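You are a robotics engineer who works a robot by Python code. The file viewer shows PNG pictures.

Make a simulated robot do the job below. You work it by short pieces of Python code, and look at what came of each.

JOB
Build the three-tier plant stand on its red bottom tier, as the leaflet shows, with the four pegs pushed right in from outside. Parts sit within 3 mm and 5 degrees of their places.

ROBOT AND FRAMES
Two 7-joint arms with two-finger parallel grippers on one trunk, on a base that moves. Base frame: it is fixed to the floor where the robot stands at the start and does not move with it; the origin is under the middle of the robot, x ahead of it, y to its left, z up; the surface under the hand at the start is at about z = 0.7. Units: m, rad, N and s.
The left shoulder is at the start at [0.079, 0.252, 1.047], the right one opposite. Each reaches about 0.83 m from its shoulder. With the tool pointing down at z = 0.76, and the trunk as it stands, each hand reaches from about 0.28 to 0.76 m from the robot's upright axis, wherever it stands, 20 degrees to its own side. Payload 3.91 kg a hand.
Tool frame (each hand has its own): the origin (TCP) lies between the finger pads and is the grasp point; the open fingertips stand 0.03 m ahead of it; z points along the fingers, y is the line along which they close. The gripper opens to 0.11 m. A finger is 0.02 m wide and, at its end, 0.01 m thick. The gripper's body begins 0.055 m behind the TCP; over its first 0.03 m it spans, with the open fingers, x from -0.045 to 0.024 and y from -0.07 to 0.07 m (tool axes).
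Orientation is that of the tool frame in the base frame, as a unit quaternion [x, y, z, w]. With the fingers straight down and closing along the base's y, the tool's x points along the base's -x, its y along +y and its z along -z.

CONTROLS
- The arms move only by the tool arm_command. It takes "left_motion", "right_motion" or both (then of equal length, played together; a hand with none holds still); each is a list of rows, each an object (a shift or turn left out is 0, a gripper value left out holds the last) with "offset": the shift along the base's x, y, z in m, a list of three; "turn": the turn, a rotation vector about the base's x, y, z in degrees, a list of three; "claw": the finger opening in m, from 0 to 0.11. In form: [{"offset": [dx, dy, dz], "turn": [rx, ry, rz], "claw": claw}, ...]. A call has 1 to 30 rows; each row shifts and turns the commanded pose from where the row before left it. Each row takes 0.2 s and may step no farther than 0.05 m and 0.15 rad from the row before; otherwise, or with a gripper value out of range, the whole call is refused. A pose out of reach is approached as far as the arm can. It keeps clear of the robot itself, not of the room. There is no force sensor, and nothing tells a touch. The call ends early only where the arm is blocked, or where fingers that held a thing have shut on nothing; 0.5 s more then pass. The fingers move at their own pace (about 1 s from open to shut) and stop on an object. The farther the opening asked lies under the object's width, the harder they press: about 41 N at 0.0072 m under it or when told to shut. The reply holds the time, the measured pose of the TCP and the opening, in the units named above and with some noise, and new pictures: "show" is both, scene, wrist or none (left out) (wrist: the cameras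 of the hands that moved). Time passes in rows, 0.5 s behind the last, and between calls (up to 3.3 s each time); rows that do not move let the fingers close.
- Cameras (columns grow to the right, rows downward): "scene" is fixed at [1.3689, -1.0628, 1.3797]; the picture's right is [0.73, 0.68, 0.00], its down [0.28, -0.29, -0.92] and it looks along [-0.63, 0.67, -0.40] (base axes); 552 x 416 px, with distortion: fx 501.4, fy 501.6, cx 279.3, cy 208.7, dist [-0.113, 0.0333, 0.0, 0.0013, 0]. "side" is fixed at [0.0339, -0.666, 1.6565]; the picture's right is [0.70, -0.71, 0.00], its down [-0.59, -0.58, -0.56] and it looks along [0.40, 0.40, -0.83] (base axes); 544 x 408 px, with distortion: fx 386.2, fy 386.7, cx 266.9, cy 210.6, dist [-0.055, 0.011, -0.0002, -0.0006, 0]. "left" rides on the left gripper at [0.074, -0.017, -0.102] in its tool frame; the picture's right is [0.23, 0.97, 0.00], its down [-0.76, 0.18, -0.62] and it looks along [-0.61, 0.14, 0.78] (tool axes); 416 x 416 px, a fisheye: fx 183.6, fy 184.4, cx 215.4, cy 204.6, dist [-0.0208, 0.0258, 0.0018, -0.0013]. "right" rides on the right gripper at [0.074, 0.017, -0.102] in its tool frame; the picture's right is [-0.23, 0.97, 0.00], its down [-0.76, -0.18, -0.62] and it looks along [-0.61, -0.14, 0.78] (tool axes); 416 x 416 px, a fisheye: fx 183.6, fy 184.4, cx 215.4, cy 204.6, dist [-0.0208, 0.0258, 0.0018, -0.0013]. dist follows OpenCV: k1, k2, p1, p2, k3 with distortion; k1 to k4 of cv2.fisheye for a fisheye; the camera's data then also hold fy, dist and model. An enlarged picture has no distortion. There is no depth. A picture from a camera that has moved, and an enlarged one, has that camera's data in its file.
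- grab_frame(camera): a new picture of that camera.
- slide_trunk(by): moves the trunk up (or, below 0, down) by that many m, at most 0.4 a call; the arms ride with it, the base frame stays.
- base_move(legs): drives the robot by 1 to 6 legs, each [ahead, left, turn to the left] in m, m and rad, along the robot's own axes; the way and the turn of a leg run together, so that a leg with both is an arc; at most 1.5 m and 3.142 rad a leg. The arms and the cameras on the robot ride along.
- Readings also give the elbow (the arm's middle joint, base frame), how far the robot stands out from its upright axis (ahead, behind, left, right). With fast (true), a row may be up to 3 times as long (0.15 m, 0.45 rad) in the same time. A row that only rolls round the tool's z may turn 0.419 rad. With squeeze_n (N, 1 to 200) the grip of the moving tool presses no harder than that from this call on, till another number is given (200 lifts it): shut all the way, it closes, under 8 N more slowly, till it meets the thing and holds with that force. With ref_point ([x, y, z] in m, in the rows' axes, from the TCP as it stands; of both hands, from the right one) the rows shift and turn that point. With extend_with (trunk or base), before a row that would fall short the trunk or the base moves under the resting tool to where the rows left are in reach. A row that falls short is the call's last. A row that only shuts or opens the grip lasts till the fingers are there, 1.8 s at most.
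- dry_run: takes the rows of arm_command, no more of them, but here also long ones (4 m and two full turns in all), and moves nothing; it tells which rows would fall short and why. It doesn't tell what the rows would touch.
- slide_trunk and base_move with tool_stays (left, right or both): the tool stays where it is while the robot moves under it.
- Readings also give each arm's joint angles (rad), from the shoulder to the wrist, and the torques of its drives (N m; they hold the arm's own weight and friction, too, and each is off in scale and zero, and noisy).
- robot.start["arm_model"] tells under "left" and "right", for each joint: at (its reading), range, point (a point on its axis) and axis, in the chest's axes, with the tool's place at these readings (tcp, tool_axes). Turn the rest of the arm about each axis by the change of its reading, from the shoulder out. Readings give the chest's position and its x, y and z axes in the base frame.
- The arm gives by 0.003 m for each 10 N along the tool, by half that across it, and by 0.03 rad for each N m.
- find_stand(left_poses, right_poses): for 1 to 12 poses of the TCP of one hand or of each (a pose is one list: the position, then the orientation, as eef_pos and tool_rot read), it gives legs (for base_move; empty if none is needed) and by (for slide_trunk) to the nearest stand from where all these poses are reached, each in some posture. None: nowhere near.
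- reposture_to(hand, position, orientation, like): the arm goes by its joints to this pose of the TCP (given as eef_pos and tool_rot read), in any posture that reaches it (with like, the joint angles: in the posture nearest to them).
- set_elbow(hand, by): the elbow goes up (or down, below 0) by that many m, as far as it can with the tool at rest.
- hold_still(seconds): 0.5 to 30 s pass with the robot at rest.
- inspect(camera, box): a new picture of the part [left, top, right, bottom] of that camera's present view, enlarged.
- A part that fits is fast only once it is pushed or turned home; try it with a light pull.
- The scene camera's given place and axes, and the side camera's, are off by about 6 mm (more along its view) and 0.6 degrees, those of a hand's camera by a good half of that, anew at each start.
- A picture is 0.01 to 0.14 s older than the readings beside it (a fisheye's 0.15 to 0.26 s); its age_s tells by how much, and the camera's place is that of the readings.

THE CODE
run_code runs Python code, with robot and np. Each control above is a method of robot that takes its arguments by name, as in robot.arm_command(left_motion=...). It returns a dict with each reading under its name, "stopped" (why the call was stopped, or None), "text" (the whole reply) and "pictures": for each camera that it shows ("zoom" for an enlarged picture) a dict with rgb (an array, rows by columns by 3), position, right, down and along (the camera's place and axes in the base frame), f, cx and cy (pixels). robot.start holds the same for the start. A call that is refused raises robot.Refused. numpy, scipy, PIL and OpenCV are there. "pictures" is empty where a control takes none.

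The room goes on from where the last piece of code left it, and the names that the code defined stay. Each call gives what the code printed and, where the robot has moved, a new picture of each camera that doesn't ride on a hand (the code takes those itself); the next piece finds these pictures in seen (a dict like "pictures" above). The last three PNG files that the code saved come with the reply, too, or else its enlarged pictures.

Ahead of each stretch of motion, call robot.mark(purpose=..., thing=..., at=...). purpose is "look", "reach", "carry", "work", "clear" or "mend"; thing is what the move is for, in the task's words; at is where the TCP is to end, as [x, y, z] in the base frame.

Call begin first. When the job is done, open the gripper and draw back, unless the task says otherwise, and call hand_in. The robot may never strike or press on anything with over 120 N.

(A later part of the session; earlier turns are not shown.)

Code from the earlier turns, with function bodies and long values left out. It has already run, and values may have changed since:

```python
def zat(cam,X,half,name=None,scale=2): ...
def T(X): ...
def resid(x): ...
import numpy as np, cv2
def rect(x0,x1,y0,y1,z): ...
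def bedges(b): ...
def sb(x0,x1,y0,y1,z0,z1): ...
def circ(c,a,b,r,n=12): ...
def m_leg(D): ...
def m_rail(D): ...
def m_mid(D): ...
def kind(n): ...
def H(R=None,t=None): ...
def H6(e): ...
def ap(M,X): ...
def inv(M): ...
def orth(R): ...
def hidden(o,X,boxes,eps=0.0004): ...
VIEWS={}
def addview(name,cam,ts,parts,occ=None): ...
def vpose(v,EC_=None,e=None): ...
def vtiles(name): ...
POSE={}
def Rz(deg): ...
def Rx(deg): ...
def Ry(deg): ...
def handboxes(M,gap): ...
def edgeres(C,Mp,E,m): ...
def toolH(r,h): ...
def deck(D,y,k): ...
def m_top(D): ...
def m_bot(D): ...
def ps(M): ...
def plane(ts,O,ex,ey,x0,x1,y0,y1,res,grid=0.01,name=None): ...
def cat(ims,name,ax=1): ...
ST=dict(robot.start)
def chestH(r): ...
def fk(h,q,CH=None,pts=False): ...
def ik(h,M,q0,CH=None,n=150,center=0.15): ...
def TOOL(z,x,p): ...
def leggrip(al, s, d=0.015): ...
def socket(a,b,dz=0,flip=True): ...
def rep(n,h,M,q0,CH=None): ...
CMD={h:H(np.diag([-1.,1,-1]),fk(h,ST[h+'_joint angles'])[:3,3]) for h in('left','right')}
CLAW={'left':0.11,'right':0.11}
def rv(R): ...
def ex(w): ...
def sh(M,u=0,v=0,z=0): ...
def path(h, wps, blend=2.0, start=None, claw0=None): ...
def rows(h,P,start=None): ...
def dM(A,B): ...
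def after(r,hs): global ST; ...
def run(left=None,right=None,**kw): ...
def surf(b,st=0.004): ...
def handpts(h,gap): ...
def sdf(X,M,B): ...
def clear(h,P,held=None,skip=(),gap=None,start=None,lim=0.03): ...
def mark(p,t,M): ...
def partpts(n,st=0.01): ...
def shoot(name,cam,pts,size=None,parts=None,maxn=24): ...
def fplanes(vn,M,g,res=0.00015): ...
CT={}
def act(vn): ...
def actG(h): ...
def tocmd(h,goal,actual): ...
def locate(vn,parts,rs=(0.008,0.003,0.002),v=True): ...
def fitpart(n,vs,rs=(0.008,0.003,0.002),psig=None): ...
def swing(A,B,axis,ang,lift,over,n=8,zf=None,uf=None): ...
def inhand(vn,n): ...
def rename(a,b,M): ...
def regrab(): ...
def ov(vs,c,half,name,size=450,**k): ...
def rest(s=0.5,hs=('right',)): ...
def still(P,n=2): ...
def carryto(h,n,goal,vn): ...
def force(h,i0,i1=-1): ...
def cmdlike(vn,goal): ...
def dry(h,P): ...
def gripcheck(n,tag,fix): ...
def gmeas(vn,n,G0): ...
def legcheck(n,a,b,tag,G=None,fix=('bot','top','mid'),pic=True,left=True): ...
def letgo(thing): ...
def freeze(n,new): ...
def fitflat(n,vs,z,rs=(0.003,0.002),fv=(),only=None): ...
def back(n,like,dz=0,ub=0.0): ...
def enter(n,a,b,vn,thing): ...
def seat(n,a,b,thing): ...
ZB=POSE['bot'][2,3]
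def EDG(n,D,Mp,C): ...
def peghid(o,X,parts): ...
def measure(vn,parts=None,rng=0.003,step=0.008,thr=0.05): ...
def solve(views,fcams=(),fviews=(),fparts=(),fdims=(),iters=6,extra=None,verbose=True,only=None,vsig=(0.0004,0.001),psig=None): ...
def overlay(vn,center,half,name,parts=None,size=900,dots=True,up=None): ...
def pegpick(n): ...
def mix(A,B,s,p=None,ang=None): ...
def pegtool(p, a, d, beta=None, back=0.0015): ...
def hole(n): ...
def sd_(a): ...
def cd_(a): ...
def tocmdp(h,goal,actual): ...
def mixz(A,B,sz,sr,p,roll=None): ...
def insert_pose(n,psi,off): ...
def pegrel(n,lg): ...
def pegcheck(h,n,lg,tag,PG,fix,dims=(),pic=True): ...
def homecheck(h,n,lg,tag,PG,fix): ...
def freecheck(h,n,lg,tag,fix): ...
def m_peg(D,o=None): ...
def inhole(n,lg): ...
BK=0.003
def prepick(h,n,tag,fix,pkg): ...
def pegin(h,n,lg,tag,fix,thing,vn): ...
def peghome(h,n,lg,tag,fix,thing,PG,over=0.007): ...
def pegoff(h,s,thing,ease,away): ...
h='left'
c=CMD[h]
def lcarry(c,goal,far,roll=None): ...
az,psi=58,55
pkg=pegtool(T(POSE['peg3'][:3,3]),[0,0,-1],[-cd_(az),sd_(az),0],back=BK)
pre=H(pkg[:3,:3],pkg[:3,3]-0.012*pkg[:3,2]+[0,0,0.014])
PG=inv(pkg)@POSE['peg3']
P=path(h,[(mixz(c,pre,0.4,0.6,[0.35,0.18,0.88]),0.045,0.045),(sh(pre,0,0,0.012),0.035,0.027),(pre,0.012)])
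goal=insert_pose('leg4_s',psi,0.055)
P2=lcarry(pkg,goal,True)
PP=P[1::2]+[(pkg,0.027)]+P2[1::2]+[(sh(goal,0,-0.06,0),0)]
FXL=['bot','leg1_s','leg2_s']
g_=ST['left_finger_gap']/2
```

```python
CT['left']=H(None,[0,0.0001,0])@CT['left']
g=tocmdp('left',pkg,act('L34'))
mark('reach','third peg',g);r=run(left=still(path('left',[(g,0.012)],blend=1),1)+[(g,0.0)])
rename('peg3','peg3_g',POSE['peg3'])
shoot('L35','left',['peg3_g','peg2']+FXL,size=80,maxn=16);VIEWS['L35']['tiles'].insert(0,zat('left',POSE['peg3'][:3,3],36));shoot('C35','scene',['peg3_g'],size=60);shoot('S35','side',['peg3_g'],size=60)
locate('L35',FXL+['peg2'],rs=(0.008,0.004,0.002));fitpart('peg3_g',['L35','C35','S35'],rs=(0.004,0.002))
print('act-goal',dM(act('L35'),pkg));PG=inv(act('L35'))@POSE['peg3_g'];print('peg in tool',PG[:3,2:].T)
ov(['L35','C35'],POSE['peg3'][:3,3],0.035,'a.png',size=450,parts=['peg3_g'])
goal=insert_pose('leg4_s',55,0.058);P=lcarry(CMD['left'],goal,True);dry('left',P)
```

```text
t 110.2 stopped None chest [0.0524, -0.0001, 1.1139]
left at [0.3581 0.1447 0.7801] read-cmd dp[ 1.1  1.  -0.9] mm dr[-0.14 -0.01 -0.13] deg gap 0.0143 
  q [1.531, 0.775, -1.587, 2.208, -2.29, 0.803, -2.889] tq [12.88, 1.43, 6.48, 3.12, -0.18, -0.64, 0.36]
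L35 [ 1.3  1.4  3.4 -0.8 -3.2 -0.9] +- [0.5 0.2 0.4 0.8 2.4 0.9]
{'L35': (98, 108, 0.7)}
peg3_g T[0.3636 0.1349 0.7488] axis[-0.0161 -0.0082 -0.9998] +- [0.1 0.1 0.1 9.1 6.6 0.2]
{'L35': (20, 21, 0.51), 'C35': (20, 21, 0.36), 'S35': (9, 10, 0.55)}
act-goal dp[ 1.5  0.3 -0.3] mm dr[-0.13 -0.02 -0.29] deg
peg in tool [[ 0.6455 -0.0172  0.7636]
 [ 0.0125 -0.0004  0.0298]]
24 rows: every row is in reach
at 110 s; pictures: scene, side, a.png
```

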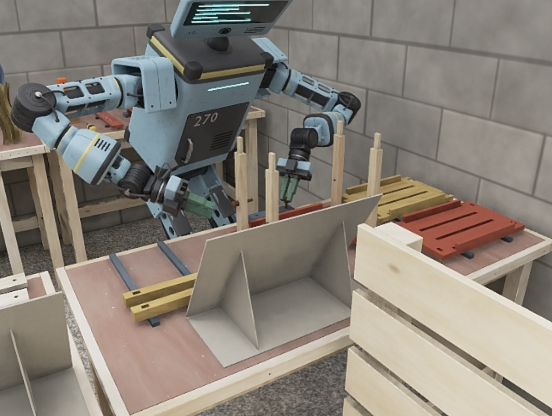

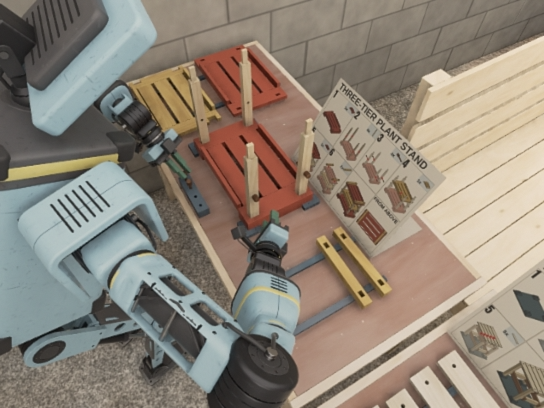

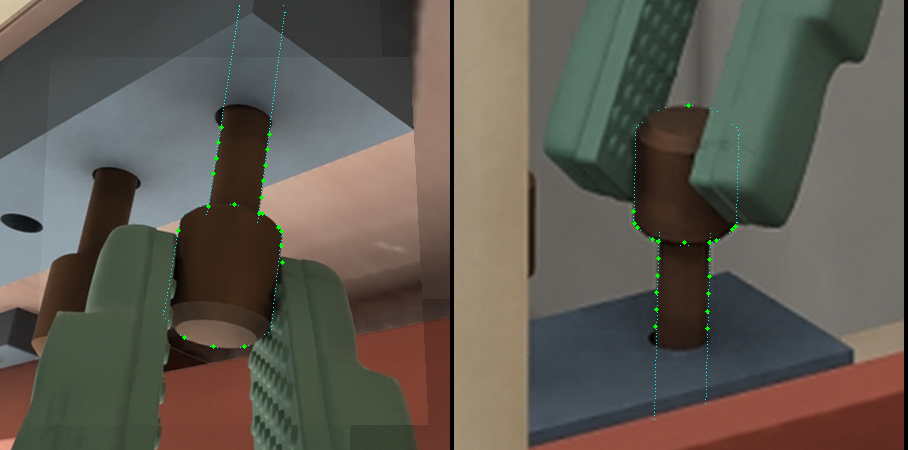

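```python
P=[(sh(M,-0.0006,-0.0004,0) if k<3 else M,c_) for k,(M,c_) in enumerate(P)]
mark('carry','third peg',goal);r=run(left=still(P))
PG=H((inv(pkg)@POSE['peg3'])[:3,:3],PG[:3,3])
shoot('S36a','side',['bot','leg3_s','leg4_s']);shoot('C36a','scene',['leg3_s','leg4_s'])
for n in('bot','leg3_s','leg4_s'):pass
fitflat('bot',['S36a'],ZB);fitpart(['leg3_s','leg4_s'],['S36a','C36a'],rs=(0.003,0.002))
rename('peg3_g','peg3_h',POSE['peg3_g']);pegcheck('left','peg3_h','leg4_s','36',PG,['bot','leg2_s'])
```

```text
t 115.5 stopped None chest [0.0525, -0.0001, 1.1139]
left at [0.6313 0.3407 0.8497] read-cmd dp[ 2.1 -0.4  1.6] mm dr[ 0.1  -0.13 -0.01] deg gap 0.0143 
  q [1.559, 0.515, -1.047, 0.899, -0.894, 0.949, -2.501] tq [21.19, 2.32, 5.78, 3.22, 0.64, -0.26, 0.36]
bot T[0.5579 0.0794 0.7455] rot[0.   0.   0.08] +- [0.1 0.1 0.  0.4]
{'S36a': (187, 192, 0.22)}
leg3_s T[0.4778 0.2441 0.7128] rot[   0.      0.   -179.78] +- [0.1 0.1 0.1 6.1]
leg4_s T[0.6378 0.2444 0.7127] rot[   0.      0.   -179.94] +- [0.1 0.1 0.1 6.7]
{'S36a': (164, 167, 0.26), 'C36a': (125, 131, 0.33)}
L36 [ 1.1 -1.   1.3 -1.5  0.1  2.1] +- [0.2 0.2 0.2 0.6 0.7 0.5]
{'L36': (221, 227, 0.44)}
peg3_h T[0.6386 0.3089 0.843 ] axis[ 0.0057 -0.9999  0.0087] +- [0.1 0.1 0.1 3.2 0.8 3.5]
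{'L36': (45, 45, 0.16), 'S36': (8, 23, 2.14), 'C36': (22, 24, 0.54)}
peg in tool [ 0.6445 -0.012   0.7645  0.0122 -0.0002  0.0303] act-cmd dp[ 0.9 -1.2  0.6] mm dr[ 0.14 -0.01  0.03] deg
tip-hole mm [ 1.05 10.33  1.3 ] head-hole mm [ 0.8  54.45  0.91] axis [ 0.0057 -0.9999  0.0087]
at 116 s; pictures: scene, side, a.png
```

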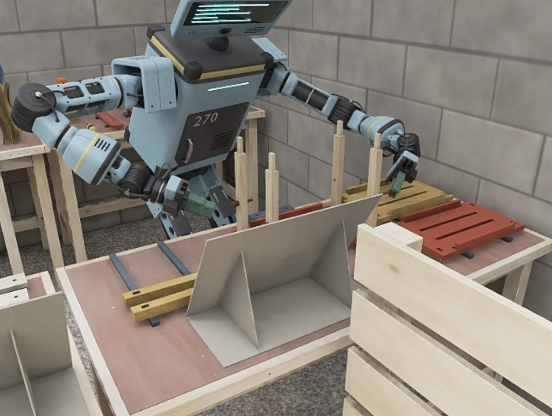

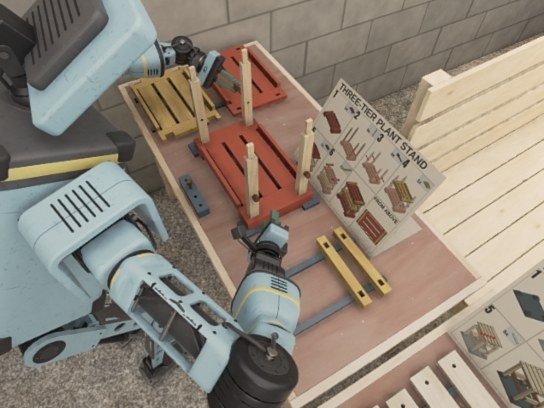

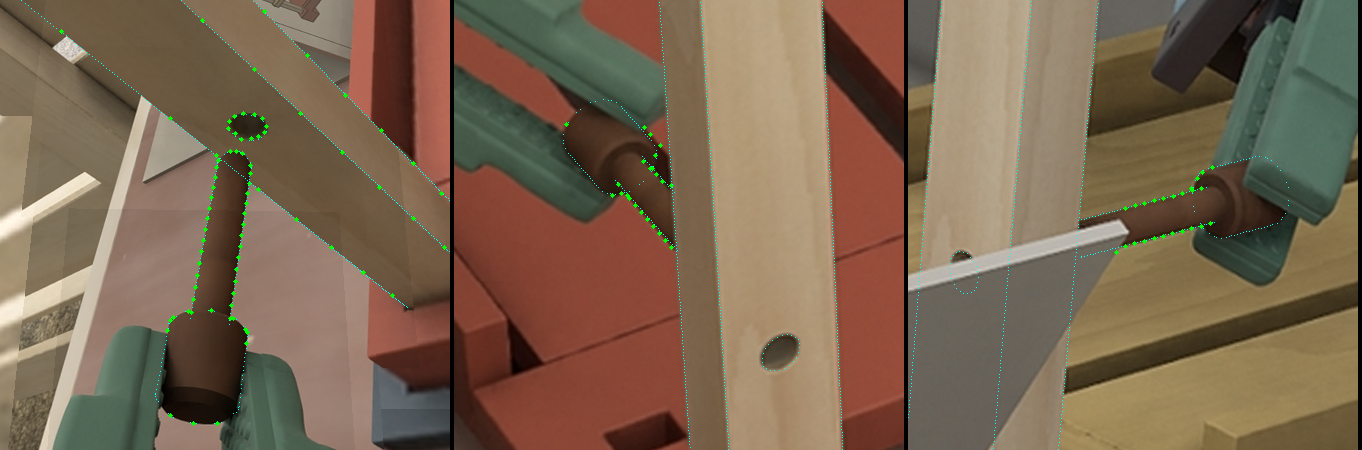

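```python
FXL=['bot','leg2_s','leg1_s']
PG,dep=pegin('left','peg3','leg4_s','37',FXL,'third peg','L36')
if dep>0.003: peghome('left','peg3','leg4_s','38',FXL,'third peg',PG)
```

```text
tip-hole mm [ 1.05 10.33  1.3 ] head-hole mm [ 0.8  54.45  0.91] axis [ 0.0057 -0.9999  0.0087]
t 116.8 stopped None chest [0.0524, -0.0001, 1.1139]
left at [0.6291 0.3247 0.8483] read-cmd dp[ 0.9 -1.1  1.5] mm dr[ 0.1  -0.13 -0.01] deg gap 0.0143 
  q [1.548, 0.513, -1.058, 0.944, -0.908, 0.909, -2.473] tq [21.13, 1.42, 5.58, 2.73, 0.57, -0.25, 0.25]
L37 [ 0.2 -0.7  2.   0.4  2.9  1.6] +- [0.2 0.2 0.3 0.7 0.8 0.5]
{'L37': (210, 222, 0.57)}
peg3_i T[0.6385 0.2945 0.8416] axis[ 0.0039 -0.9999  0.0103] +- [0.1 0.1 0.1 7.2 1.8 8.2]
{'L37': (39, 39, 0.18), 'S37': (3, 12, 2.61), 'C37': (9, 11, 0.75)}
peg in tool [ 0.6452 -0.0127  0.7639  0.0127 -0.0003  0.0294] act-cmd dp[ 2.6 -0.6 -0.2] mm dr[ 0.11  0.19 -0.04] deg
tip-hole mm [ 0.89 -4.   -0.1 ] head-hole mm [ 0.72 40.13 -0.55] axis [ 0.0039 -0.9999  0.0103]
leg4_s T[0.6376 0.2448 0.7128] rot[  -0.81   -0.11 -179.95] +- [0.2 0.2 0.1 1.  0.8 6.7]
{'S37': (82, 82, 0.24), 'C37': (53, 56, 0.46)}
leg moved dp[-0.2  0.4  0.1] mm dr[ 0.81  0.12 -0.01] deg
tip-hole mm [ 0.84 -2.52 -0.19] head-hole mm [ 0.66 41.6  -0.64] axis [ 0.0039 -0.9999  0.0103]
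at 117 s; pictures: scene, side, a.png
```

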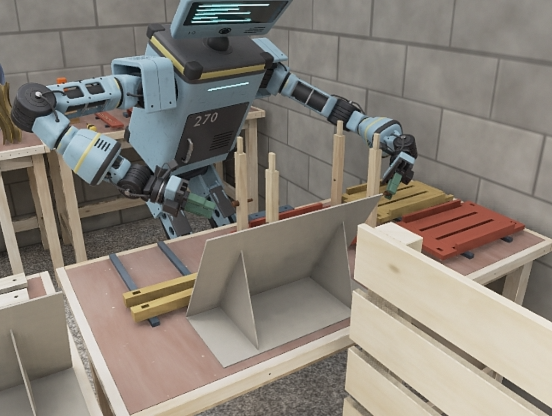

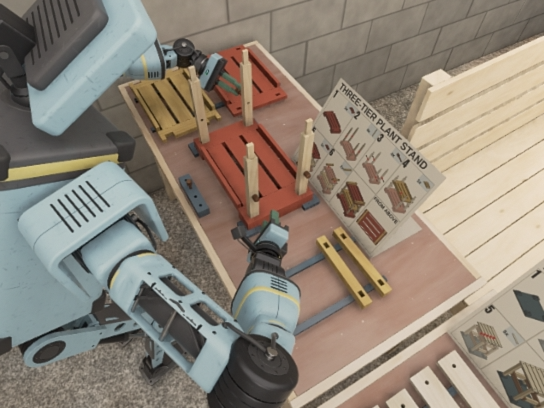

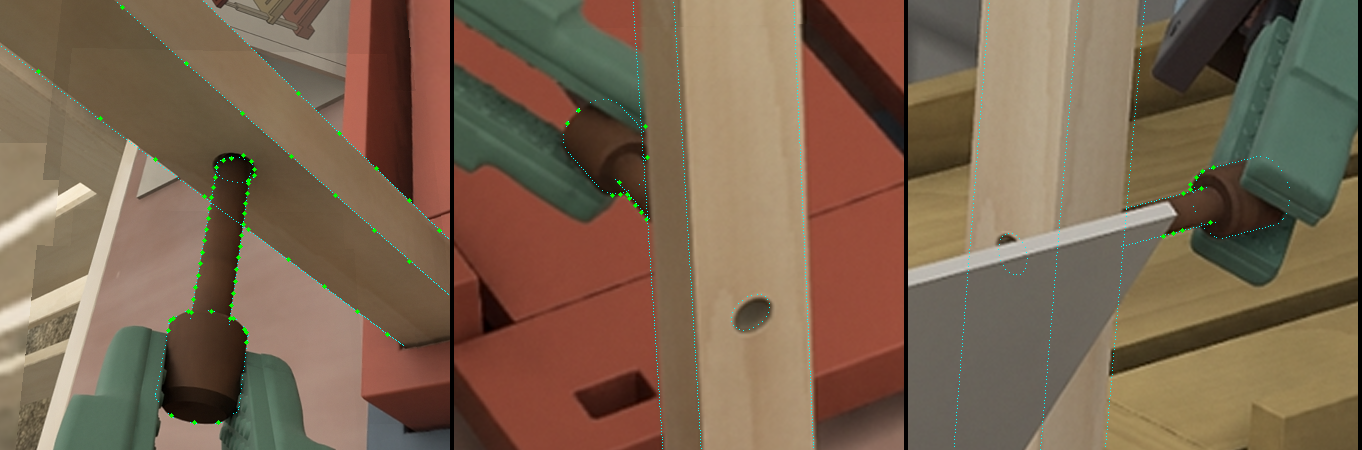

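```python
locate('L37',['leg4_s']+FXL,rs=(0.006,0.003,0.002));POSE['peg3_i']=act('L37')@PG;pegrel('peg3_i','leg4_s')
peghome('left','peg3','leg4_s','38',FXL,'third peg',PG)
```

```text
L37 [ 1.7 -1.   1.2 -0.5 -3.4  1.5] +- [0.2 0.1 0.2 0.6 0.8 0.5]
{'L37': (216, 224, 0.44)}
tip-hole mm [ 0.56 -3.03 -0.73] head-hole mm [ 0.27 41.09 -1.12] axis [ 0.0066 -0.9999  0.0089]
t 118.9 stopped None chest [0.052, 0.0003, 1.1142]
left at [0.6295 0.2822 0.8487] read-cmd dp[1.6 2.9 0.8] mm dr[ 0.06 -0.02  0.35] deg gap 0.0143 
  q [1.55, 0.51, -1.133, 1.068, -0.929, 0.78, -2.386] tq [20.55, -0.71, 5.98, 3.64, 0.76, -0.06, 0.38]
force [ 0.3 -2.7  0.3]
L38 [ 0.4 -1.3  2.5  1.3 -1.3  2.9] +- [0.4 0.2 0.3 0.8 1.4 0.6]
{'L38': (178, 183, 0.46)}
leg4_s T[0.6375 0.2454 0.7129] rot[ -2.52  -0.05 179.74] +- [0.1 0.2 0.1 0.8 0.7 4.7]
{'L38': (38, 38, 0.33), 'S38': (77, 77, 0.24), 'C38': (44, 44, 0.33)}
peg3_s T[0.6371 0.2501 0.8424] axis[ 0.0117 -0.9999 -0.0078] +- [0.1 0.1 0.2 4.3 1.1 3.7]
{'L38': (19, 20, 0.26), 'S38': (22, 24, 0.3)}
leg moved dp[-0.1  0.7  0.1] mm dr[ 1.71 -0.07 -0.31] deg
peg in leg [  0.4547 -10.3099 129.1438] peg in tool [ 0.6356 -0.0018  0.772   0.0125 -0.0003  0.0295] act-cmd dp[ 1.2  1.3 -0.4] mm dr[ 0.22 -0.06  0.17] deg
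at 119 s; pictures: scene, side, a.png
```

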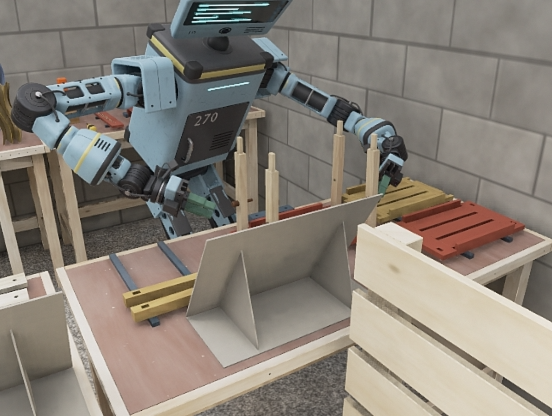

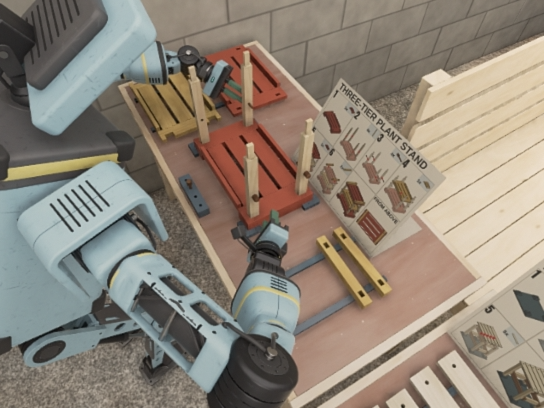

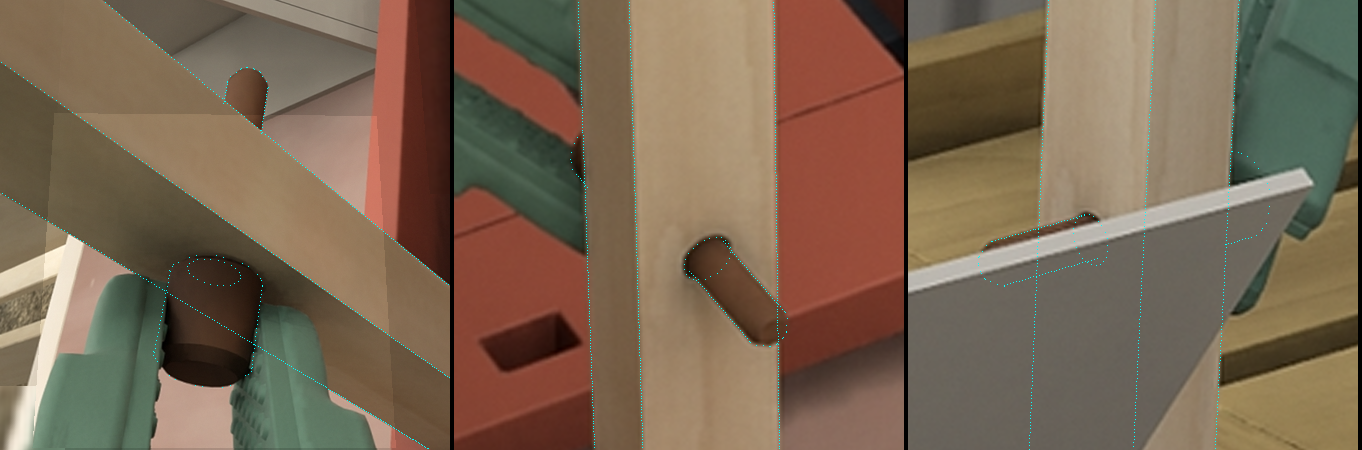

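```python
pegoff('left',-1,'third peg',0.006,0.035)
freecheck('left','peg3_s','leg4_s','39',FXL)
h='left';c=CMD[h];az=50
pkg=pegtool(T(POSE['peg2'][:3,3]),[0,0,-1],[-cd_(az),sd_(az),0],back=BK);pk=cmdlike('L35',pkg)
P=path(h,[(mixz(c,pk,0.1,0.0,[0.59,0.345,0.85]),0.035),(mixz(c,pk,0.55,0.15,[0.43,0.32,0.84]),0.045,0.032),(mixz(c,pk,0.9,0.55,[0.36,0.22,0.82]),0.045),(sh(pk,-0.008,0.015,0.022),0.04),(pk,0.012)])
dry(h,P);clear(h,P,lim=0.04)
```

```text
t 121.0 stopped None chest [0.052, 0.0, 1.1142]
left at [0.6281 0.3185 0.8476] read-cmd dp[ 0.2 -1.8 -0.1] mm dr[0.03 0.01 0.01] deg gap 0.0284 
  q [1.55, 0.517, -1.086, 0.967, -0.894, 0.885, -2.466] tq [20.38, 1.81, 6.35, 2.54, 0.71, -0.23, 0.27]
L39 [ 1.4 -2.5  2.7 -1.7 -1.   2.1] +- [0.4 0.2 0.3 0.7 1.4 0.6]
{'L39': (170, 174, 0.4)}
leg4_s T[0.6374 0.2451 0.7126] rot[  -0.01    0.02 -179.81] +- [0.1 0.2 0.1 0.9 0.6 4.8]
{'L39': (40, 41, 0.57), 'S39': (78, 79, 0.16), 'C39': (51, 54, 0.4)}
peg3_s T[0.6376 0.2552 0.8418] axis[ 0.0027 -1.      0.0001] +- [0.1 0.1 0.1 3.2 0.9 3.2]
{'L39': (25, 29, 0.19), 'S39': (24, 27, 0.26), 'C39': (0, 2, 7.02)}
leg to socket dp[ -0.2   0.5 -32.9] mm dr[ 0.01 -0.02  0.11] deg
peg in leg [ -0.2882 -10.1133 129.1756] act-cmd dp[ 0.6 -4.  -0.6] mm dr[ 0.17 -0.06  0.04] deg
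22 rows: every row is in reach
clear: {'fing-peg2': (6, 21), 'fing-peg3_s': (20, 0), 'fing-holder': (22, 21), 'fing-leg3_s': (25, 7), 'fing-leg4_s': (38, 0)} ik 0.19 0.0
at 121 s; pictures: scene, side, a.png
```

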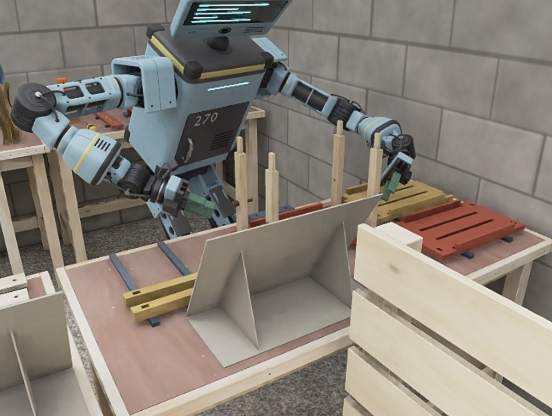

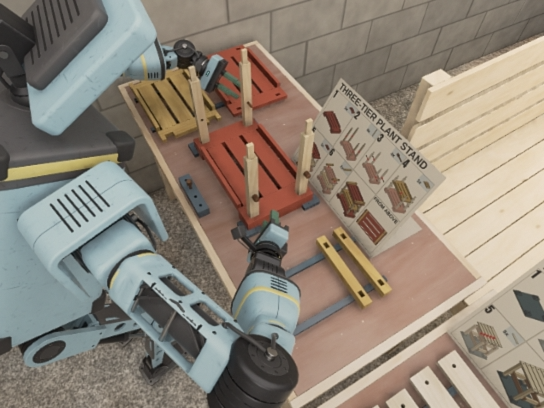

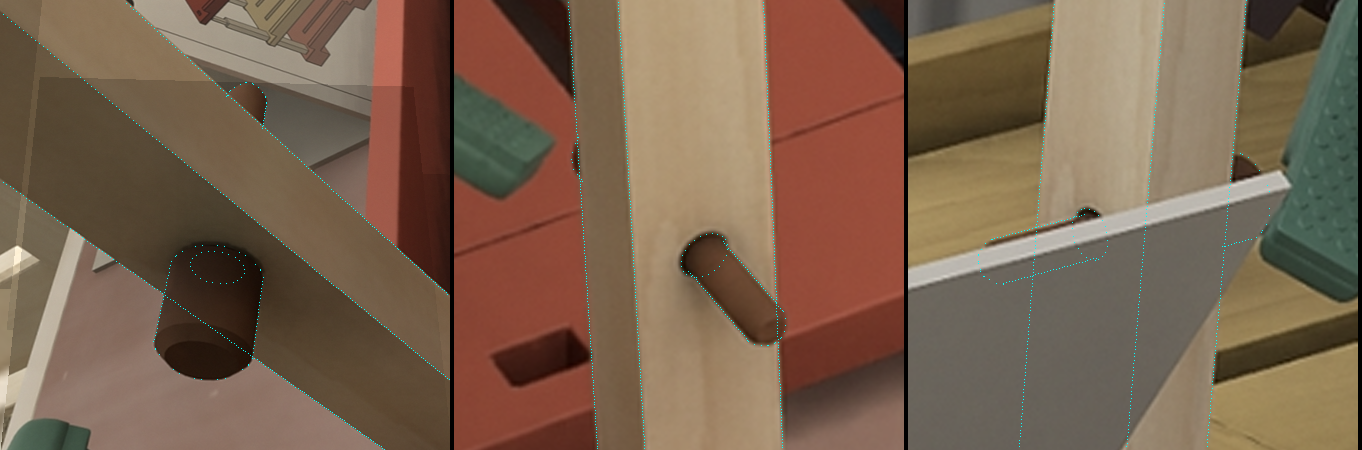

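```python
mark('reach','fourth peg',pk);r=run(left=still(P))
R=prepick('left','peg2','40',FXL,pkg)
e=np.linalg.norm(act(R)[:3,3]-pkg[:3,3]);assert e<0.004
g=tocmdp('left',pkg,act(R))
mark('reach','fourth peg',g);r=run(left=[(g,CLAW['left']),(g,0.0)])
rename('peg2','peg2_g',POSE['peg2']);PG=inv(pkg)@POSE['peg2']
goal=cmdlike('L36',insert_pose('leg3_s',55,0.055));c=CMD['left']
up=[(sh(c,0,0,z),0.0) for z in(0.008,0.026,0.042)]
P=up+path('left',[(mixz(c,goal,0.1,0.45,[0.362,0.22,0.835]),0.04),(mixz(c,goal,0.6,0.85,[0.42,0.34,0.845]),0.045),(sh(goal,0,0.012,0),0.03),(goal,0.01)],blend=2,start=up[-1][0],claw0=0)
dry('left',P);clear('left',P,held=('peg',PG),skip=['peg2_g'],gap=0.015,lim=0.04);zat('left',POSE['peg2'][:3,3],40,'a.png',1);
```

```text
t 125.8 stopped None chest [0.0527, 0.0001, 1.1131]
left at [0.3539 0.1061 0.7786] read-cmd dp[-0.4 -0.4 -2.8] mm dr[0.16 0.15 0.18] deg gap 0.0312 
  q [1.566, 0.641, -1.684, 2.244, -2.567, 0.93, -2.475] tq [13.65, 0.79, 6.24, 3.21, -0.35, -0.6, 0.33]
L40 [-0.2  1.7  1.7 -0.5  0.6  0.8] +- [0.2 0.2 0.3 0.7 1.6 0.6]
{'L40': (102, 111, 0.5)}
act-goal dp[-2.1 -0.9 -2. ] mm dr[0.31 0.19 0.52] deg act-cmd dp[-0.1 -1.3 -3.4] mm dr[0.18 0.17 0.23] deg
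t 126.8 stopped None chest [0.0527, 0.0001, 1.1131]
left at [0.3576 0.1069 0.7821] read-cmd dp[ 1.3 -0.5 -1.2] mm dr[0.13 0.05 0.2 ] deg gap 0.0143 
  q [1.576, 0.639, -1.681, 2.241, -2.553, 0.927, -2.482] tq [13.08, 0.76, 5.81, 3.1, -0.46, -0.67, 0.27]
21 rows: every row is in reach
clear: {'held-holder': (-14, 0), 'held-leg3_s': (10, 20), 'held-table': (12, 0), 'fing-holder': (28, 0)} ik 0.18 0.0
at 127 s; pictures: scene, side, a.png
```

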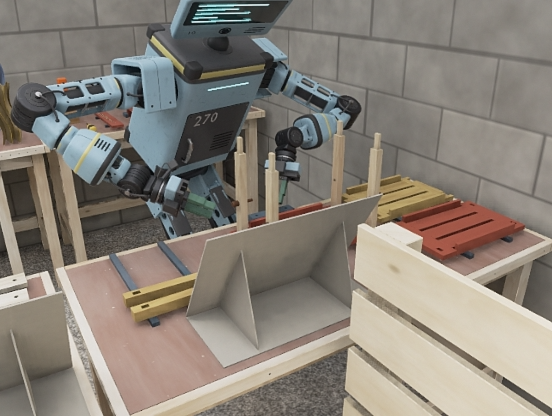

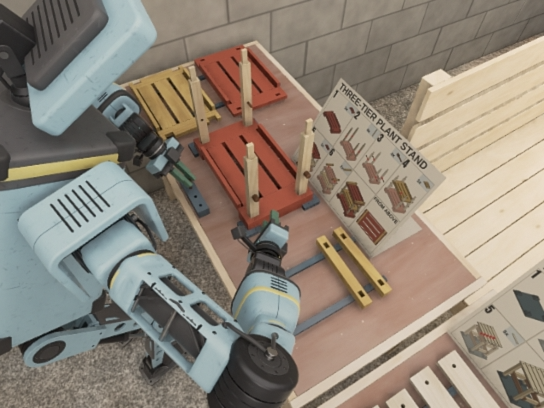

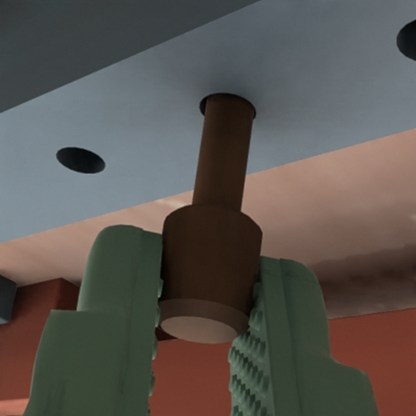

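```python
mark('carry','fourth peg',goal);r=run(left=still(P))
shoot('S41a','side',['bot','leg3_s']);shoot('C41a','scene',['leg3_s'])
fitflat('bot',['S41a'],ZB);fitpart(['leg3_s'],['S41a','C41a'],rs=(0.003,0.002))
FXL=['bot','leg2_s','leg1_s','leg4_s']
rename('peg2_g','peg2_h',POSE['peg2_g']);pegcheck('left','peg2_h','leg3_s','41',PG,FXL)
```

```text
t 131.4 stopped None chest [0.0526, 0.0001, 1.1135]
left at [0.4692 0.3392 0.8454] read-cmd dp[ 0.8  0.  -2.2] mm dr[ 0.11  0.07 -0.02] deg gap 0.0143 
  q [1.36, 1.035, -1.168, 1.696, -0.771, 0.611, -2.433] tq [14.84, 5.49, 7.93, 1.81, 0.42, -0.27, 0.32]
bot T[0.5578 0.0792 0.7455] rot[0.   0.   0.09] +- [0.1 0.1 0.  0.4]
{'S41a': (184, 192, 0.27)}
leg3_s T[0.4777 0.2441 0.7127] rot[   0.      0.   -179.71] +- [0.1 0.1 0.1 7. ]
{'S41a': (77, 79, 0.35), 'C41a': (71, 73, 0.41)}
L41 [ 0.5 -0.6  2.5  1.2 -0.5  1.2] +- [0.2 0.1 0.2 0.4 0.6 0.3]
{'L41': (320, 338, 0.45)}
peg2_h T[0.4777 0.3061 0.8403] axis[ 0.0148 -0.9998  0.0099] +- [0.1 0.1 0.1 2.6 0.6 3.2]
{'L41': (45, 45, 0.1), 'S41': (8, 10, 1.34), 'C41': (33, 33, 0.1)}
peg in tool [ 0.6381 -0.0155  0.7698  0.0122 -0.0003  0.0304] act-cmd dp[ 0.7 -2.1 -1.7] mm dr[ 0.1  -0.01  0.1 ] deg
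tip-hole mm [ 0.65  7.92 -1.32] head-hole mm [-0.01 52.04 -1.76] axis [ 0.0148 -0.9998  0.0099]
at 131 s; pictures: scene, side, a.png
```

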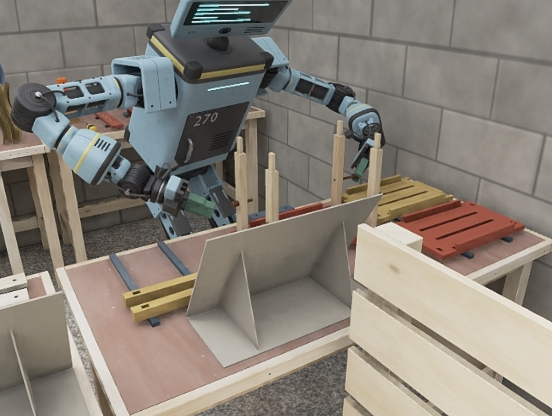

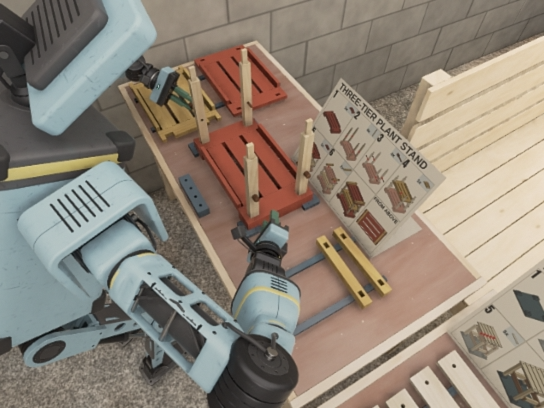

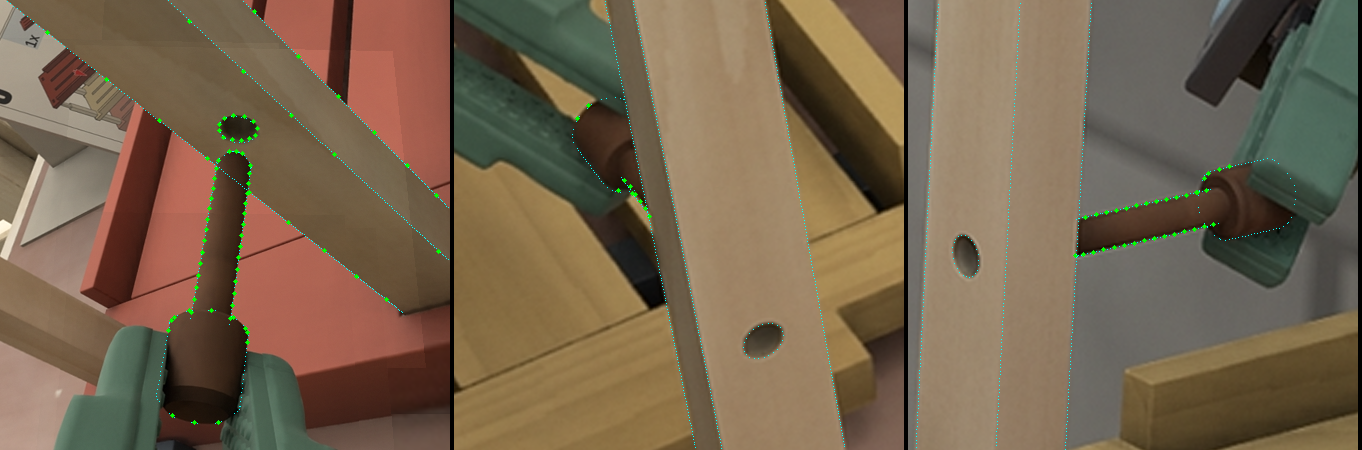

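```python
PG,dep=pegin('left','peg2','leg3_s','42',FXL,'fourth peg','L41')
locate('L42',['leg3_s']+FXL,rs=(0.006,0.003,0.002));POSE['peg2_i']=act('L42')@PG;d=pegrel('peg2_i','leg3_s')
if -d[1]>0.0008 and np.hypot(d[0],d[2])<0.0013: peghome('left','peg2','leg3_s','43',FXL,'fourth peg',PG)
```

```text
tip-hole mm [ 0.65  7.92 -1.32] head-hole mm [-0.01 52.04 -1.76] axis [ 0.0148 -0.9998  0.0099]
t 132.7 stopped None chest [0.0526, 0.0001, 1.1135]
left at [0.4674 0.3259 0.8472] read-cmd dp[-0.3 -0.4 -1.7] mm dr[ 0.11  0.07 -0.02] deg gap 0.0143 
  q [1.367, 1.031, -1.185, 1.731, -0.801, 0.576, -2.398] tq [14.57, 5.17, 7.54, 1.89, 0.33, -0.42, 0.39]
L42 [ 0.3 -0.9  2.7  0.3  0.1  0.4] +- [0.2 0.1 0.2 0.4 0.5 0.3]
{'L42': (320, 339, 0.4)}
peg2_i T[0.4766 0.2938 0.8414] axis[ 0.0147 -0.9999  0.0082] +- [0.1 0.1 0.1 4.2 1.  5.1]
{'L42': (38, 38, 0.14), 'S42': (3, 7, 2.47), 'C42': (23, 24, 0.15)}
peg in tool [ 0.6375 -0.015   0.7703  0.0124 -0.0004  0.0301] act-cmd dp[ 0.5 -1.6 -2.1] mm dr[0.14 0.02 0.07] deg
tip-hole mm [-0.48 -4.4  -0.28] head-hole mm [-1.13 39.72 -0.64] axis [ 0.0147 -0.9999  0.0082]
leg3_s T[0.4777 0.2441 0.7128] rot[  -0.      0.11 -179.53] +- [0.1 0.2 0.1 1.  0.7 7. ]
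{'S42': (76, 77, 0.26), 'C42': (67, 72, 0.34)}
leg moved dp[0.  0.  0.1] mm dr[ 0.   -0.11  0.19] deg
tip-hole mm [-0.24 -4.43 -0.41] head-hole mm [-0.89 39.69 -0.78] axis [ 0.0147 -0.9999  0.0082]
L42 [ 0.3 -1.1  2.4 -0.3 -0.1  0.4] +- [0.2 0.1 0.2 0.4 0.5 0.3]
{'L42': (323, 342, 0.4)}
tip-hole mm [-0.18 -4.57 -0.47] head-hole mm [-0.83 39.55 -0.86] axis [ 0.0148 -0.9999  0.0087]
t 134.8 stopped None chest [0.0528, 0.0005, 1.1135]
left at [0.4698 0.2806 0.8491] read-cmd dp[ 1.2  0.8 -0.7] mm dr[ 0.48 -0.16  0.19] deg gap 0.0144 
  q [1.426, 0.988, -1.279, 1.813, -0.935, 0.452, -2.243] tq [13.97, 1.97, 7.71, 3.35, 0.68, -0.13, 0.34]
force [ 0.7 -5.3  0.6]
L43 [ 0.6 -0.9  3.1 -2.1  1.   0.4] +- [0.3 0.2 0.2 0.5 0.7 0.4]
{'L43': (288, 300, 0.41)}
leg3_s T[0.4781 0.2451 0.7133] rot[  -2.6   -0.1 -179.9] +- [0.1 0.2 0.1 0.9 0.7 5.5]
{'L43': (33, 33, 0.3), 'S43': (72, 73, 0.2), 'C43': (62, 64, 0.57)}
peg2_s T[0.4783 0.2494 0.8426] axis[ 0.0158 -0.9999 -0.0021] +- [0.1 0.1 0.2 4.3 1.1 3.9]
{'L43': (20, 20, 0.31), 'S43': (21, 23, 0.34), 'C43': (21, 24, 0.25)}
leg moved dp[0.4 1.  0.5] mm dr[ 2.6   0.22 -0.37] deg
peg in leg [  0.0317 -10.1277 129.0538] peg in tool [ 0.6374 -0.0104  0.7705  0.0121 -0.0002  0.0305] act-cmd dp[ 0.9  0.6 -1.1] mm dr[0.51 0.01 0.26] deg
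at 135 s; pictures: scene, side, a.png
```

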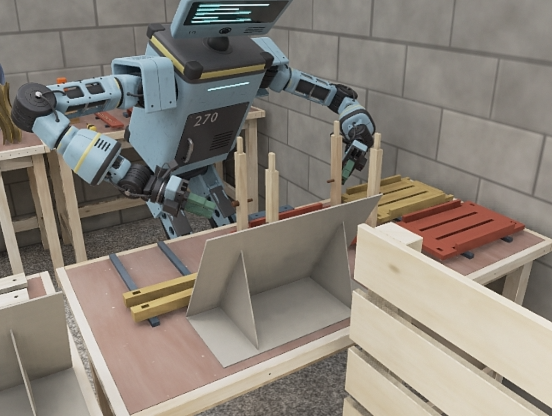

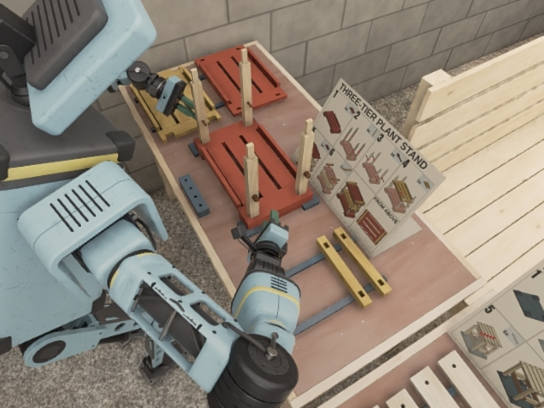

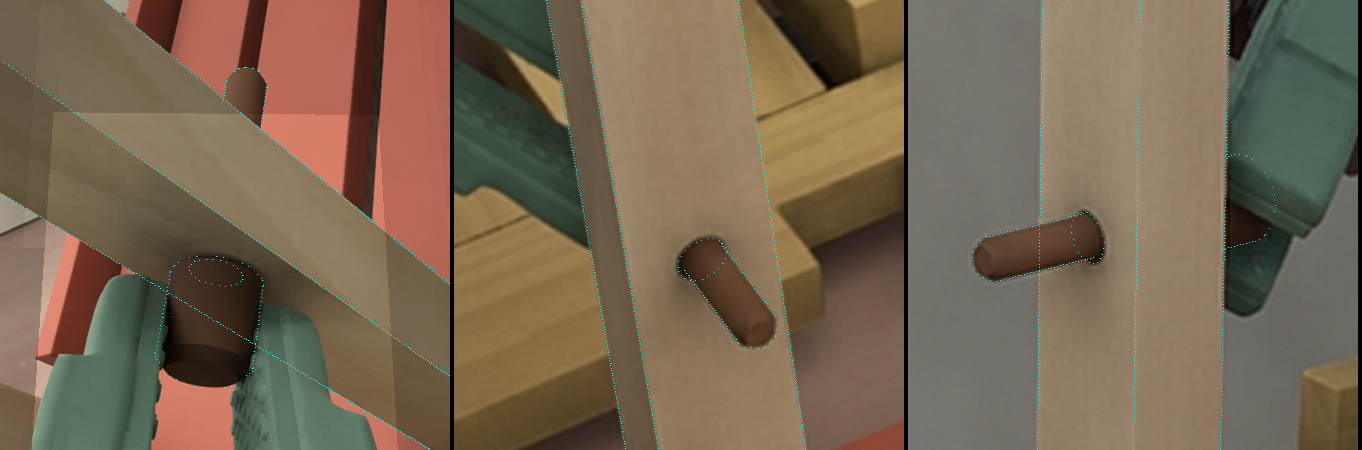

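```python
pegoff('left',-1,'fourth peg',0.006,0.035)
freecheck('left','peg2_s','leg3_s','44',FXL)
def tiergrip(tilt=0,depth=0.017):
    z=np.array([0,-sd_(tilt),-cd_(tilt)]);x=np.array([0,-cd_(tilt),sd_(tilt)])
    return H(np.stack([x,np.cross(z,x),z],1),np.array([0,0,-0.0075])+z*((depth-0.0075)/cd_(tilt)-0.028))
GT=tiergrip(0,0.019);h='left';c=CMD[h]
pkg=POSE['mid']@GT;pre=cmdlike('L41',sh(pkg,0,0,0.027))
P=path(h,[(mix(c,pre,0.9,T(pre[:3,3])+[0,-0.015,0.035]),0.04),(pre,0.013)]);P=[(M,0.0535 if k>=2 else CLAW[h]) for k,(M,_) in enumerate(P)]
dry(h,P);clear(h,P,lim=0.04)
ZMID=POSE['peg2_s'][2,3]+0.004+0.015
top_=sh(POSE['bot'],0,0,1.055-ZB)@GT;low=sh(POSE['bot'],0,0,ZMID-ZB)@GT
PP=[(pkg,.05),(sh(pkg,0.03,0,0.2),.05),(sh(pkg,0.05,-0.05,0.34),.05),(top_,.05),(low,.05)];dry(h,PP)
q=ST['left_joint angles']
for M,_ in PP:q=rep('',h,M,q)
```

```text
t 136.8 stopped None chest [0.0527, -0.0, 1.1133]
left at [0.469  0.3205 0.849 ] read-cmd dp[ 0.4 -0.3 -0.6] mm dr[ 0.29 -0.15  0.17] deg gap 0.0281 
  q [1.386, 1.023, -1.203, 1.735, -0.812, 0.562, -2.379] tq [13.85, 4.98, 7.79, 1.52, 0.3, -0.32, 0.32]
L44 [ 2.  -4.8  0.9 -0.3  0.3  1.6] +- [0.3 0.2 0.2 0.5 0.7 0.3]
{'L44': (292, 304, 0.35)}
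leg3_s T[0.478  0.2442 0.7126] rot[   0.05   -0.02 -179.88] +- [0.1 0.2 0.1 0.9 0.6 5.4]
{'L44': (36, 37, 0.4), 'S44': (69, 73, 0.27), 'C44': (66, 68, 0.52)}
peg2_s T[0.4776 0.2545 0.8415] axis[ 0.0084 -1.      0.0015] +- [0.1 0.1 0.1 2.2 0.6 2.4]
{'L44': (29, 32, 0.42), 'S44': (22, 23, 0.31), 'C44': (29, 31, 0.25)}
leg to socket dp[  0.4   0.1 -32.9] mm dr[-0.05  0.02  0.03] deg
peg in leg [  0.4524 -10.2076 128.8833] act-cmd dp[ 0.8 -4.6 -0.7] mm dr[0.2  0.02 0.04] deg
13 rows: every row is in reach
clear: {'fing-mid': (8, 12), 'fing-peg2_s': (22, 0), 'fing-table': (35, 12), 'fing-leg3_s': (40, 0)} ik 0.68 0.0
5 rows: every row is in reach
 err 0.0000 margin 0.73 [ 1.74  0.8  -1.56  1.23 -1.72  1.28 -1.37] elb [0.17 0.53 1.02] wr [0.47 0.51 0.93]
 err 0.0000 margin 0.43 [ 2.16  0.79 -1.64  1.24 -1.52  1.58 -1.37] elb [0.19 0.54 1.12] wr [0.5  0.51 1.13]
 err 0.0000 margin 0.24 [ 2.44  0.62 -1.7   1.1  -1.35  1.77 -1.33] elb [0.22 0.5  1.2 ] wr [0.52 0.46 1.27]
 err 0.0000 margin 0.27 [ 2.42 -0.14 -1.64  0.89 -1.24  1.69 -0.8 ] elb [0.32 0.27 1.21] wr [0.56 0.08 1.25]
 err 0.0000 margin 0.31 [ 2.06 -0.09 -1.68  1.03 -1.54  1.46 -0.71] elb [0.33 0.29 1.09] wr [0.56 0.08 1.06]
at 137 s; pictures: scene, side, a.png
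```

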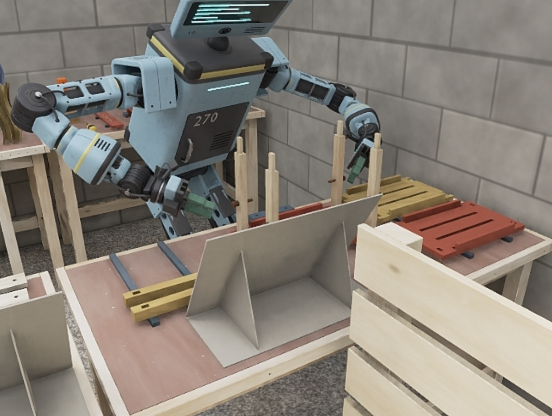

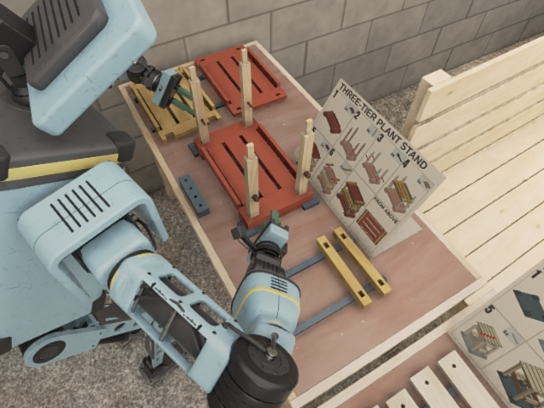

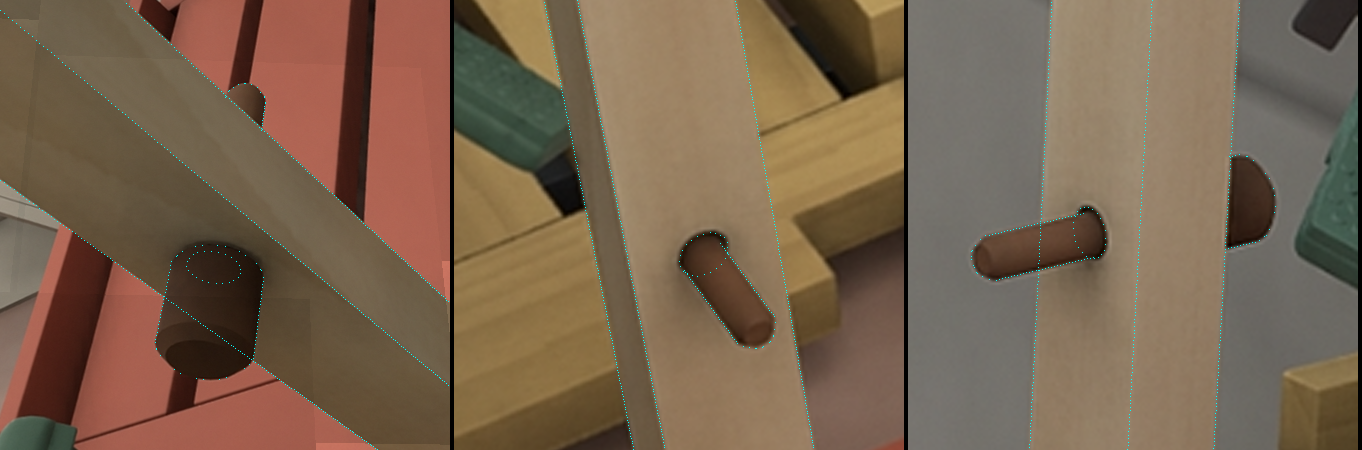

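```python
mark('reach','yellow middle tier',pkg);r=run(left=still(P))
def slotcheck(n,tag,GT):
    L,S,C=[c+tag for c in'LSC'];c0=POSE[n][:3,3]
    shoot(L,'left',[n],size=100,maxn=16)
    for s in(-1,1):VIEWS[L]['tiles'].insert(0,zat('left',ap(CMD['left'],[0,s*0.032,0.028]),30))
    shoot(S,'side',[c0]);shoot(C,'scene',[c0])
    locate(L,[n],rs=(0.012,0.006,0.003,0.002))
    A=inv(POSE[n])@act(L);g=ST['left_finger_gap']/2
    print('act-goal',dM(act(L),POSE[n]@GT),'act-cmd',dM(act(L),CMD['left']));print('tips in tier',ap(A,[[0,-g,0.028],[0,g,0.028]])*1000)
    ov([L,S,C],c0+[0,0,0.005],0.06,'a.png',parts=[n]);cat(fplanes(L,act(L),g),'b.png')
slotcheck('mid','45',GT)
```

```text
t 139.9 stopped None chest [0.0528, -0.0004, 1.1148]
left at [0.469  0.5121 0.764 ] read-cmd dp[ 1.5  0.1 -1.1] mm dr[-0.06 -0.03 -0.12] deg gap 0.0527 
  q [1.895, 0.824, -1.737, 1.274, -1.604, 1.241, -1.358] tq [19.22, 1.86, 6.86, -0.67, -0.16, -0.17, 0.36]
L45 [ 0.4 -0.7  2.9 -0.7 -0.5 -0.7] +- [0.3 0.3 0.2 1.6 1.4 1.3]
{'L45': (87, 88, 0.19)}
act-goal dp[-0.2  1.7 25.9] mm dr[-0.23 -0.06 -0.25] deg act-cmd dp[ 0.6 -0.3 -2.8] mm dr[-0.13 -0.07 -0.15] deg
tips in tier [[ 26.2444   1.482    6.9528]
 [-26.4551   1.7119   6.9047]]
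at 140 s; pictures: scene, side, a.png, b.png
```

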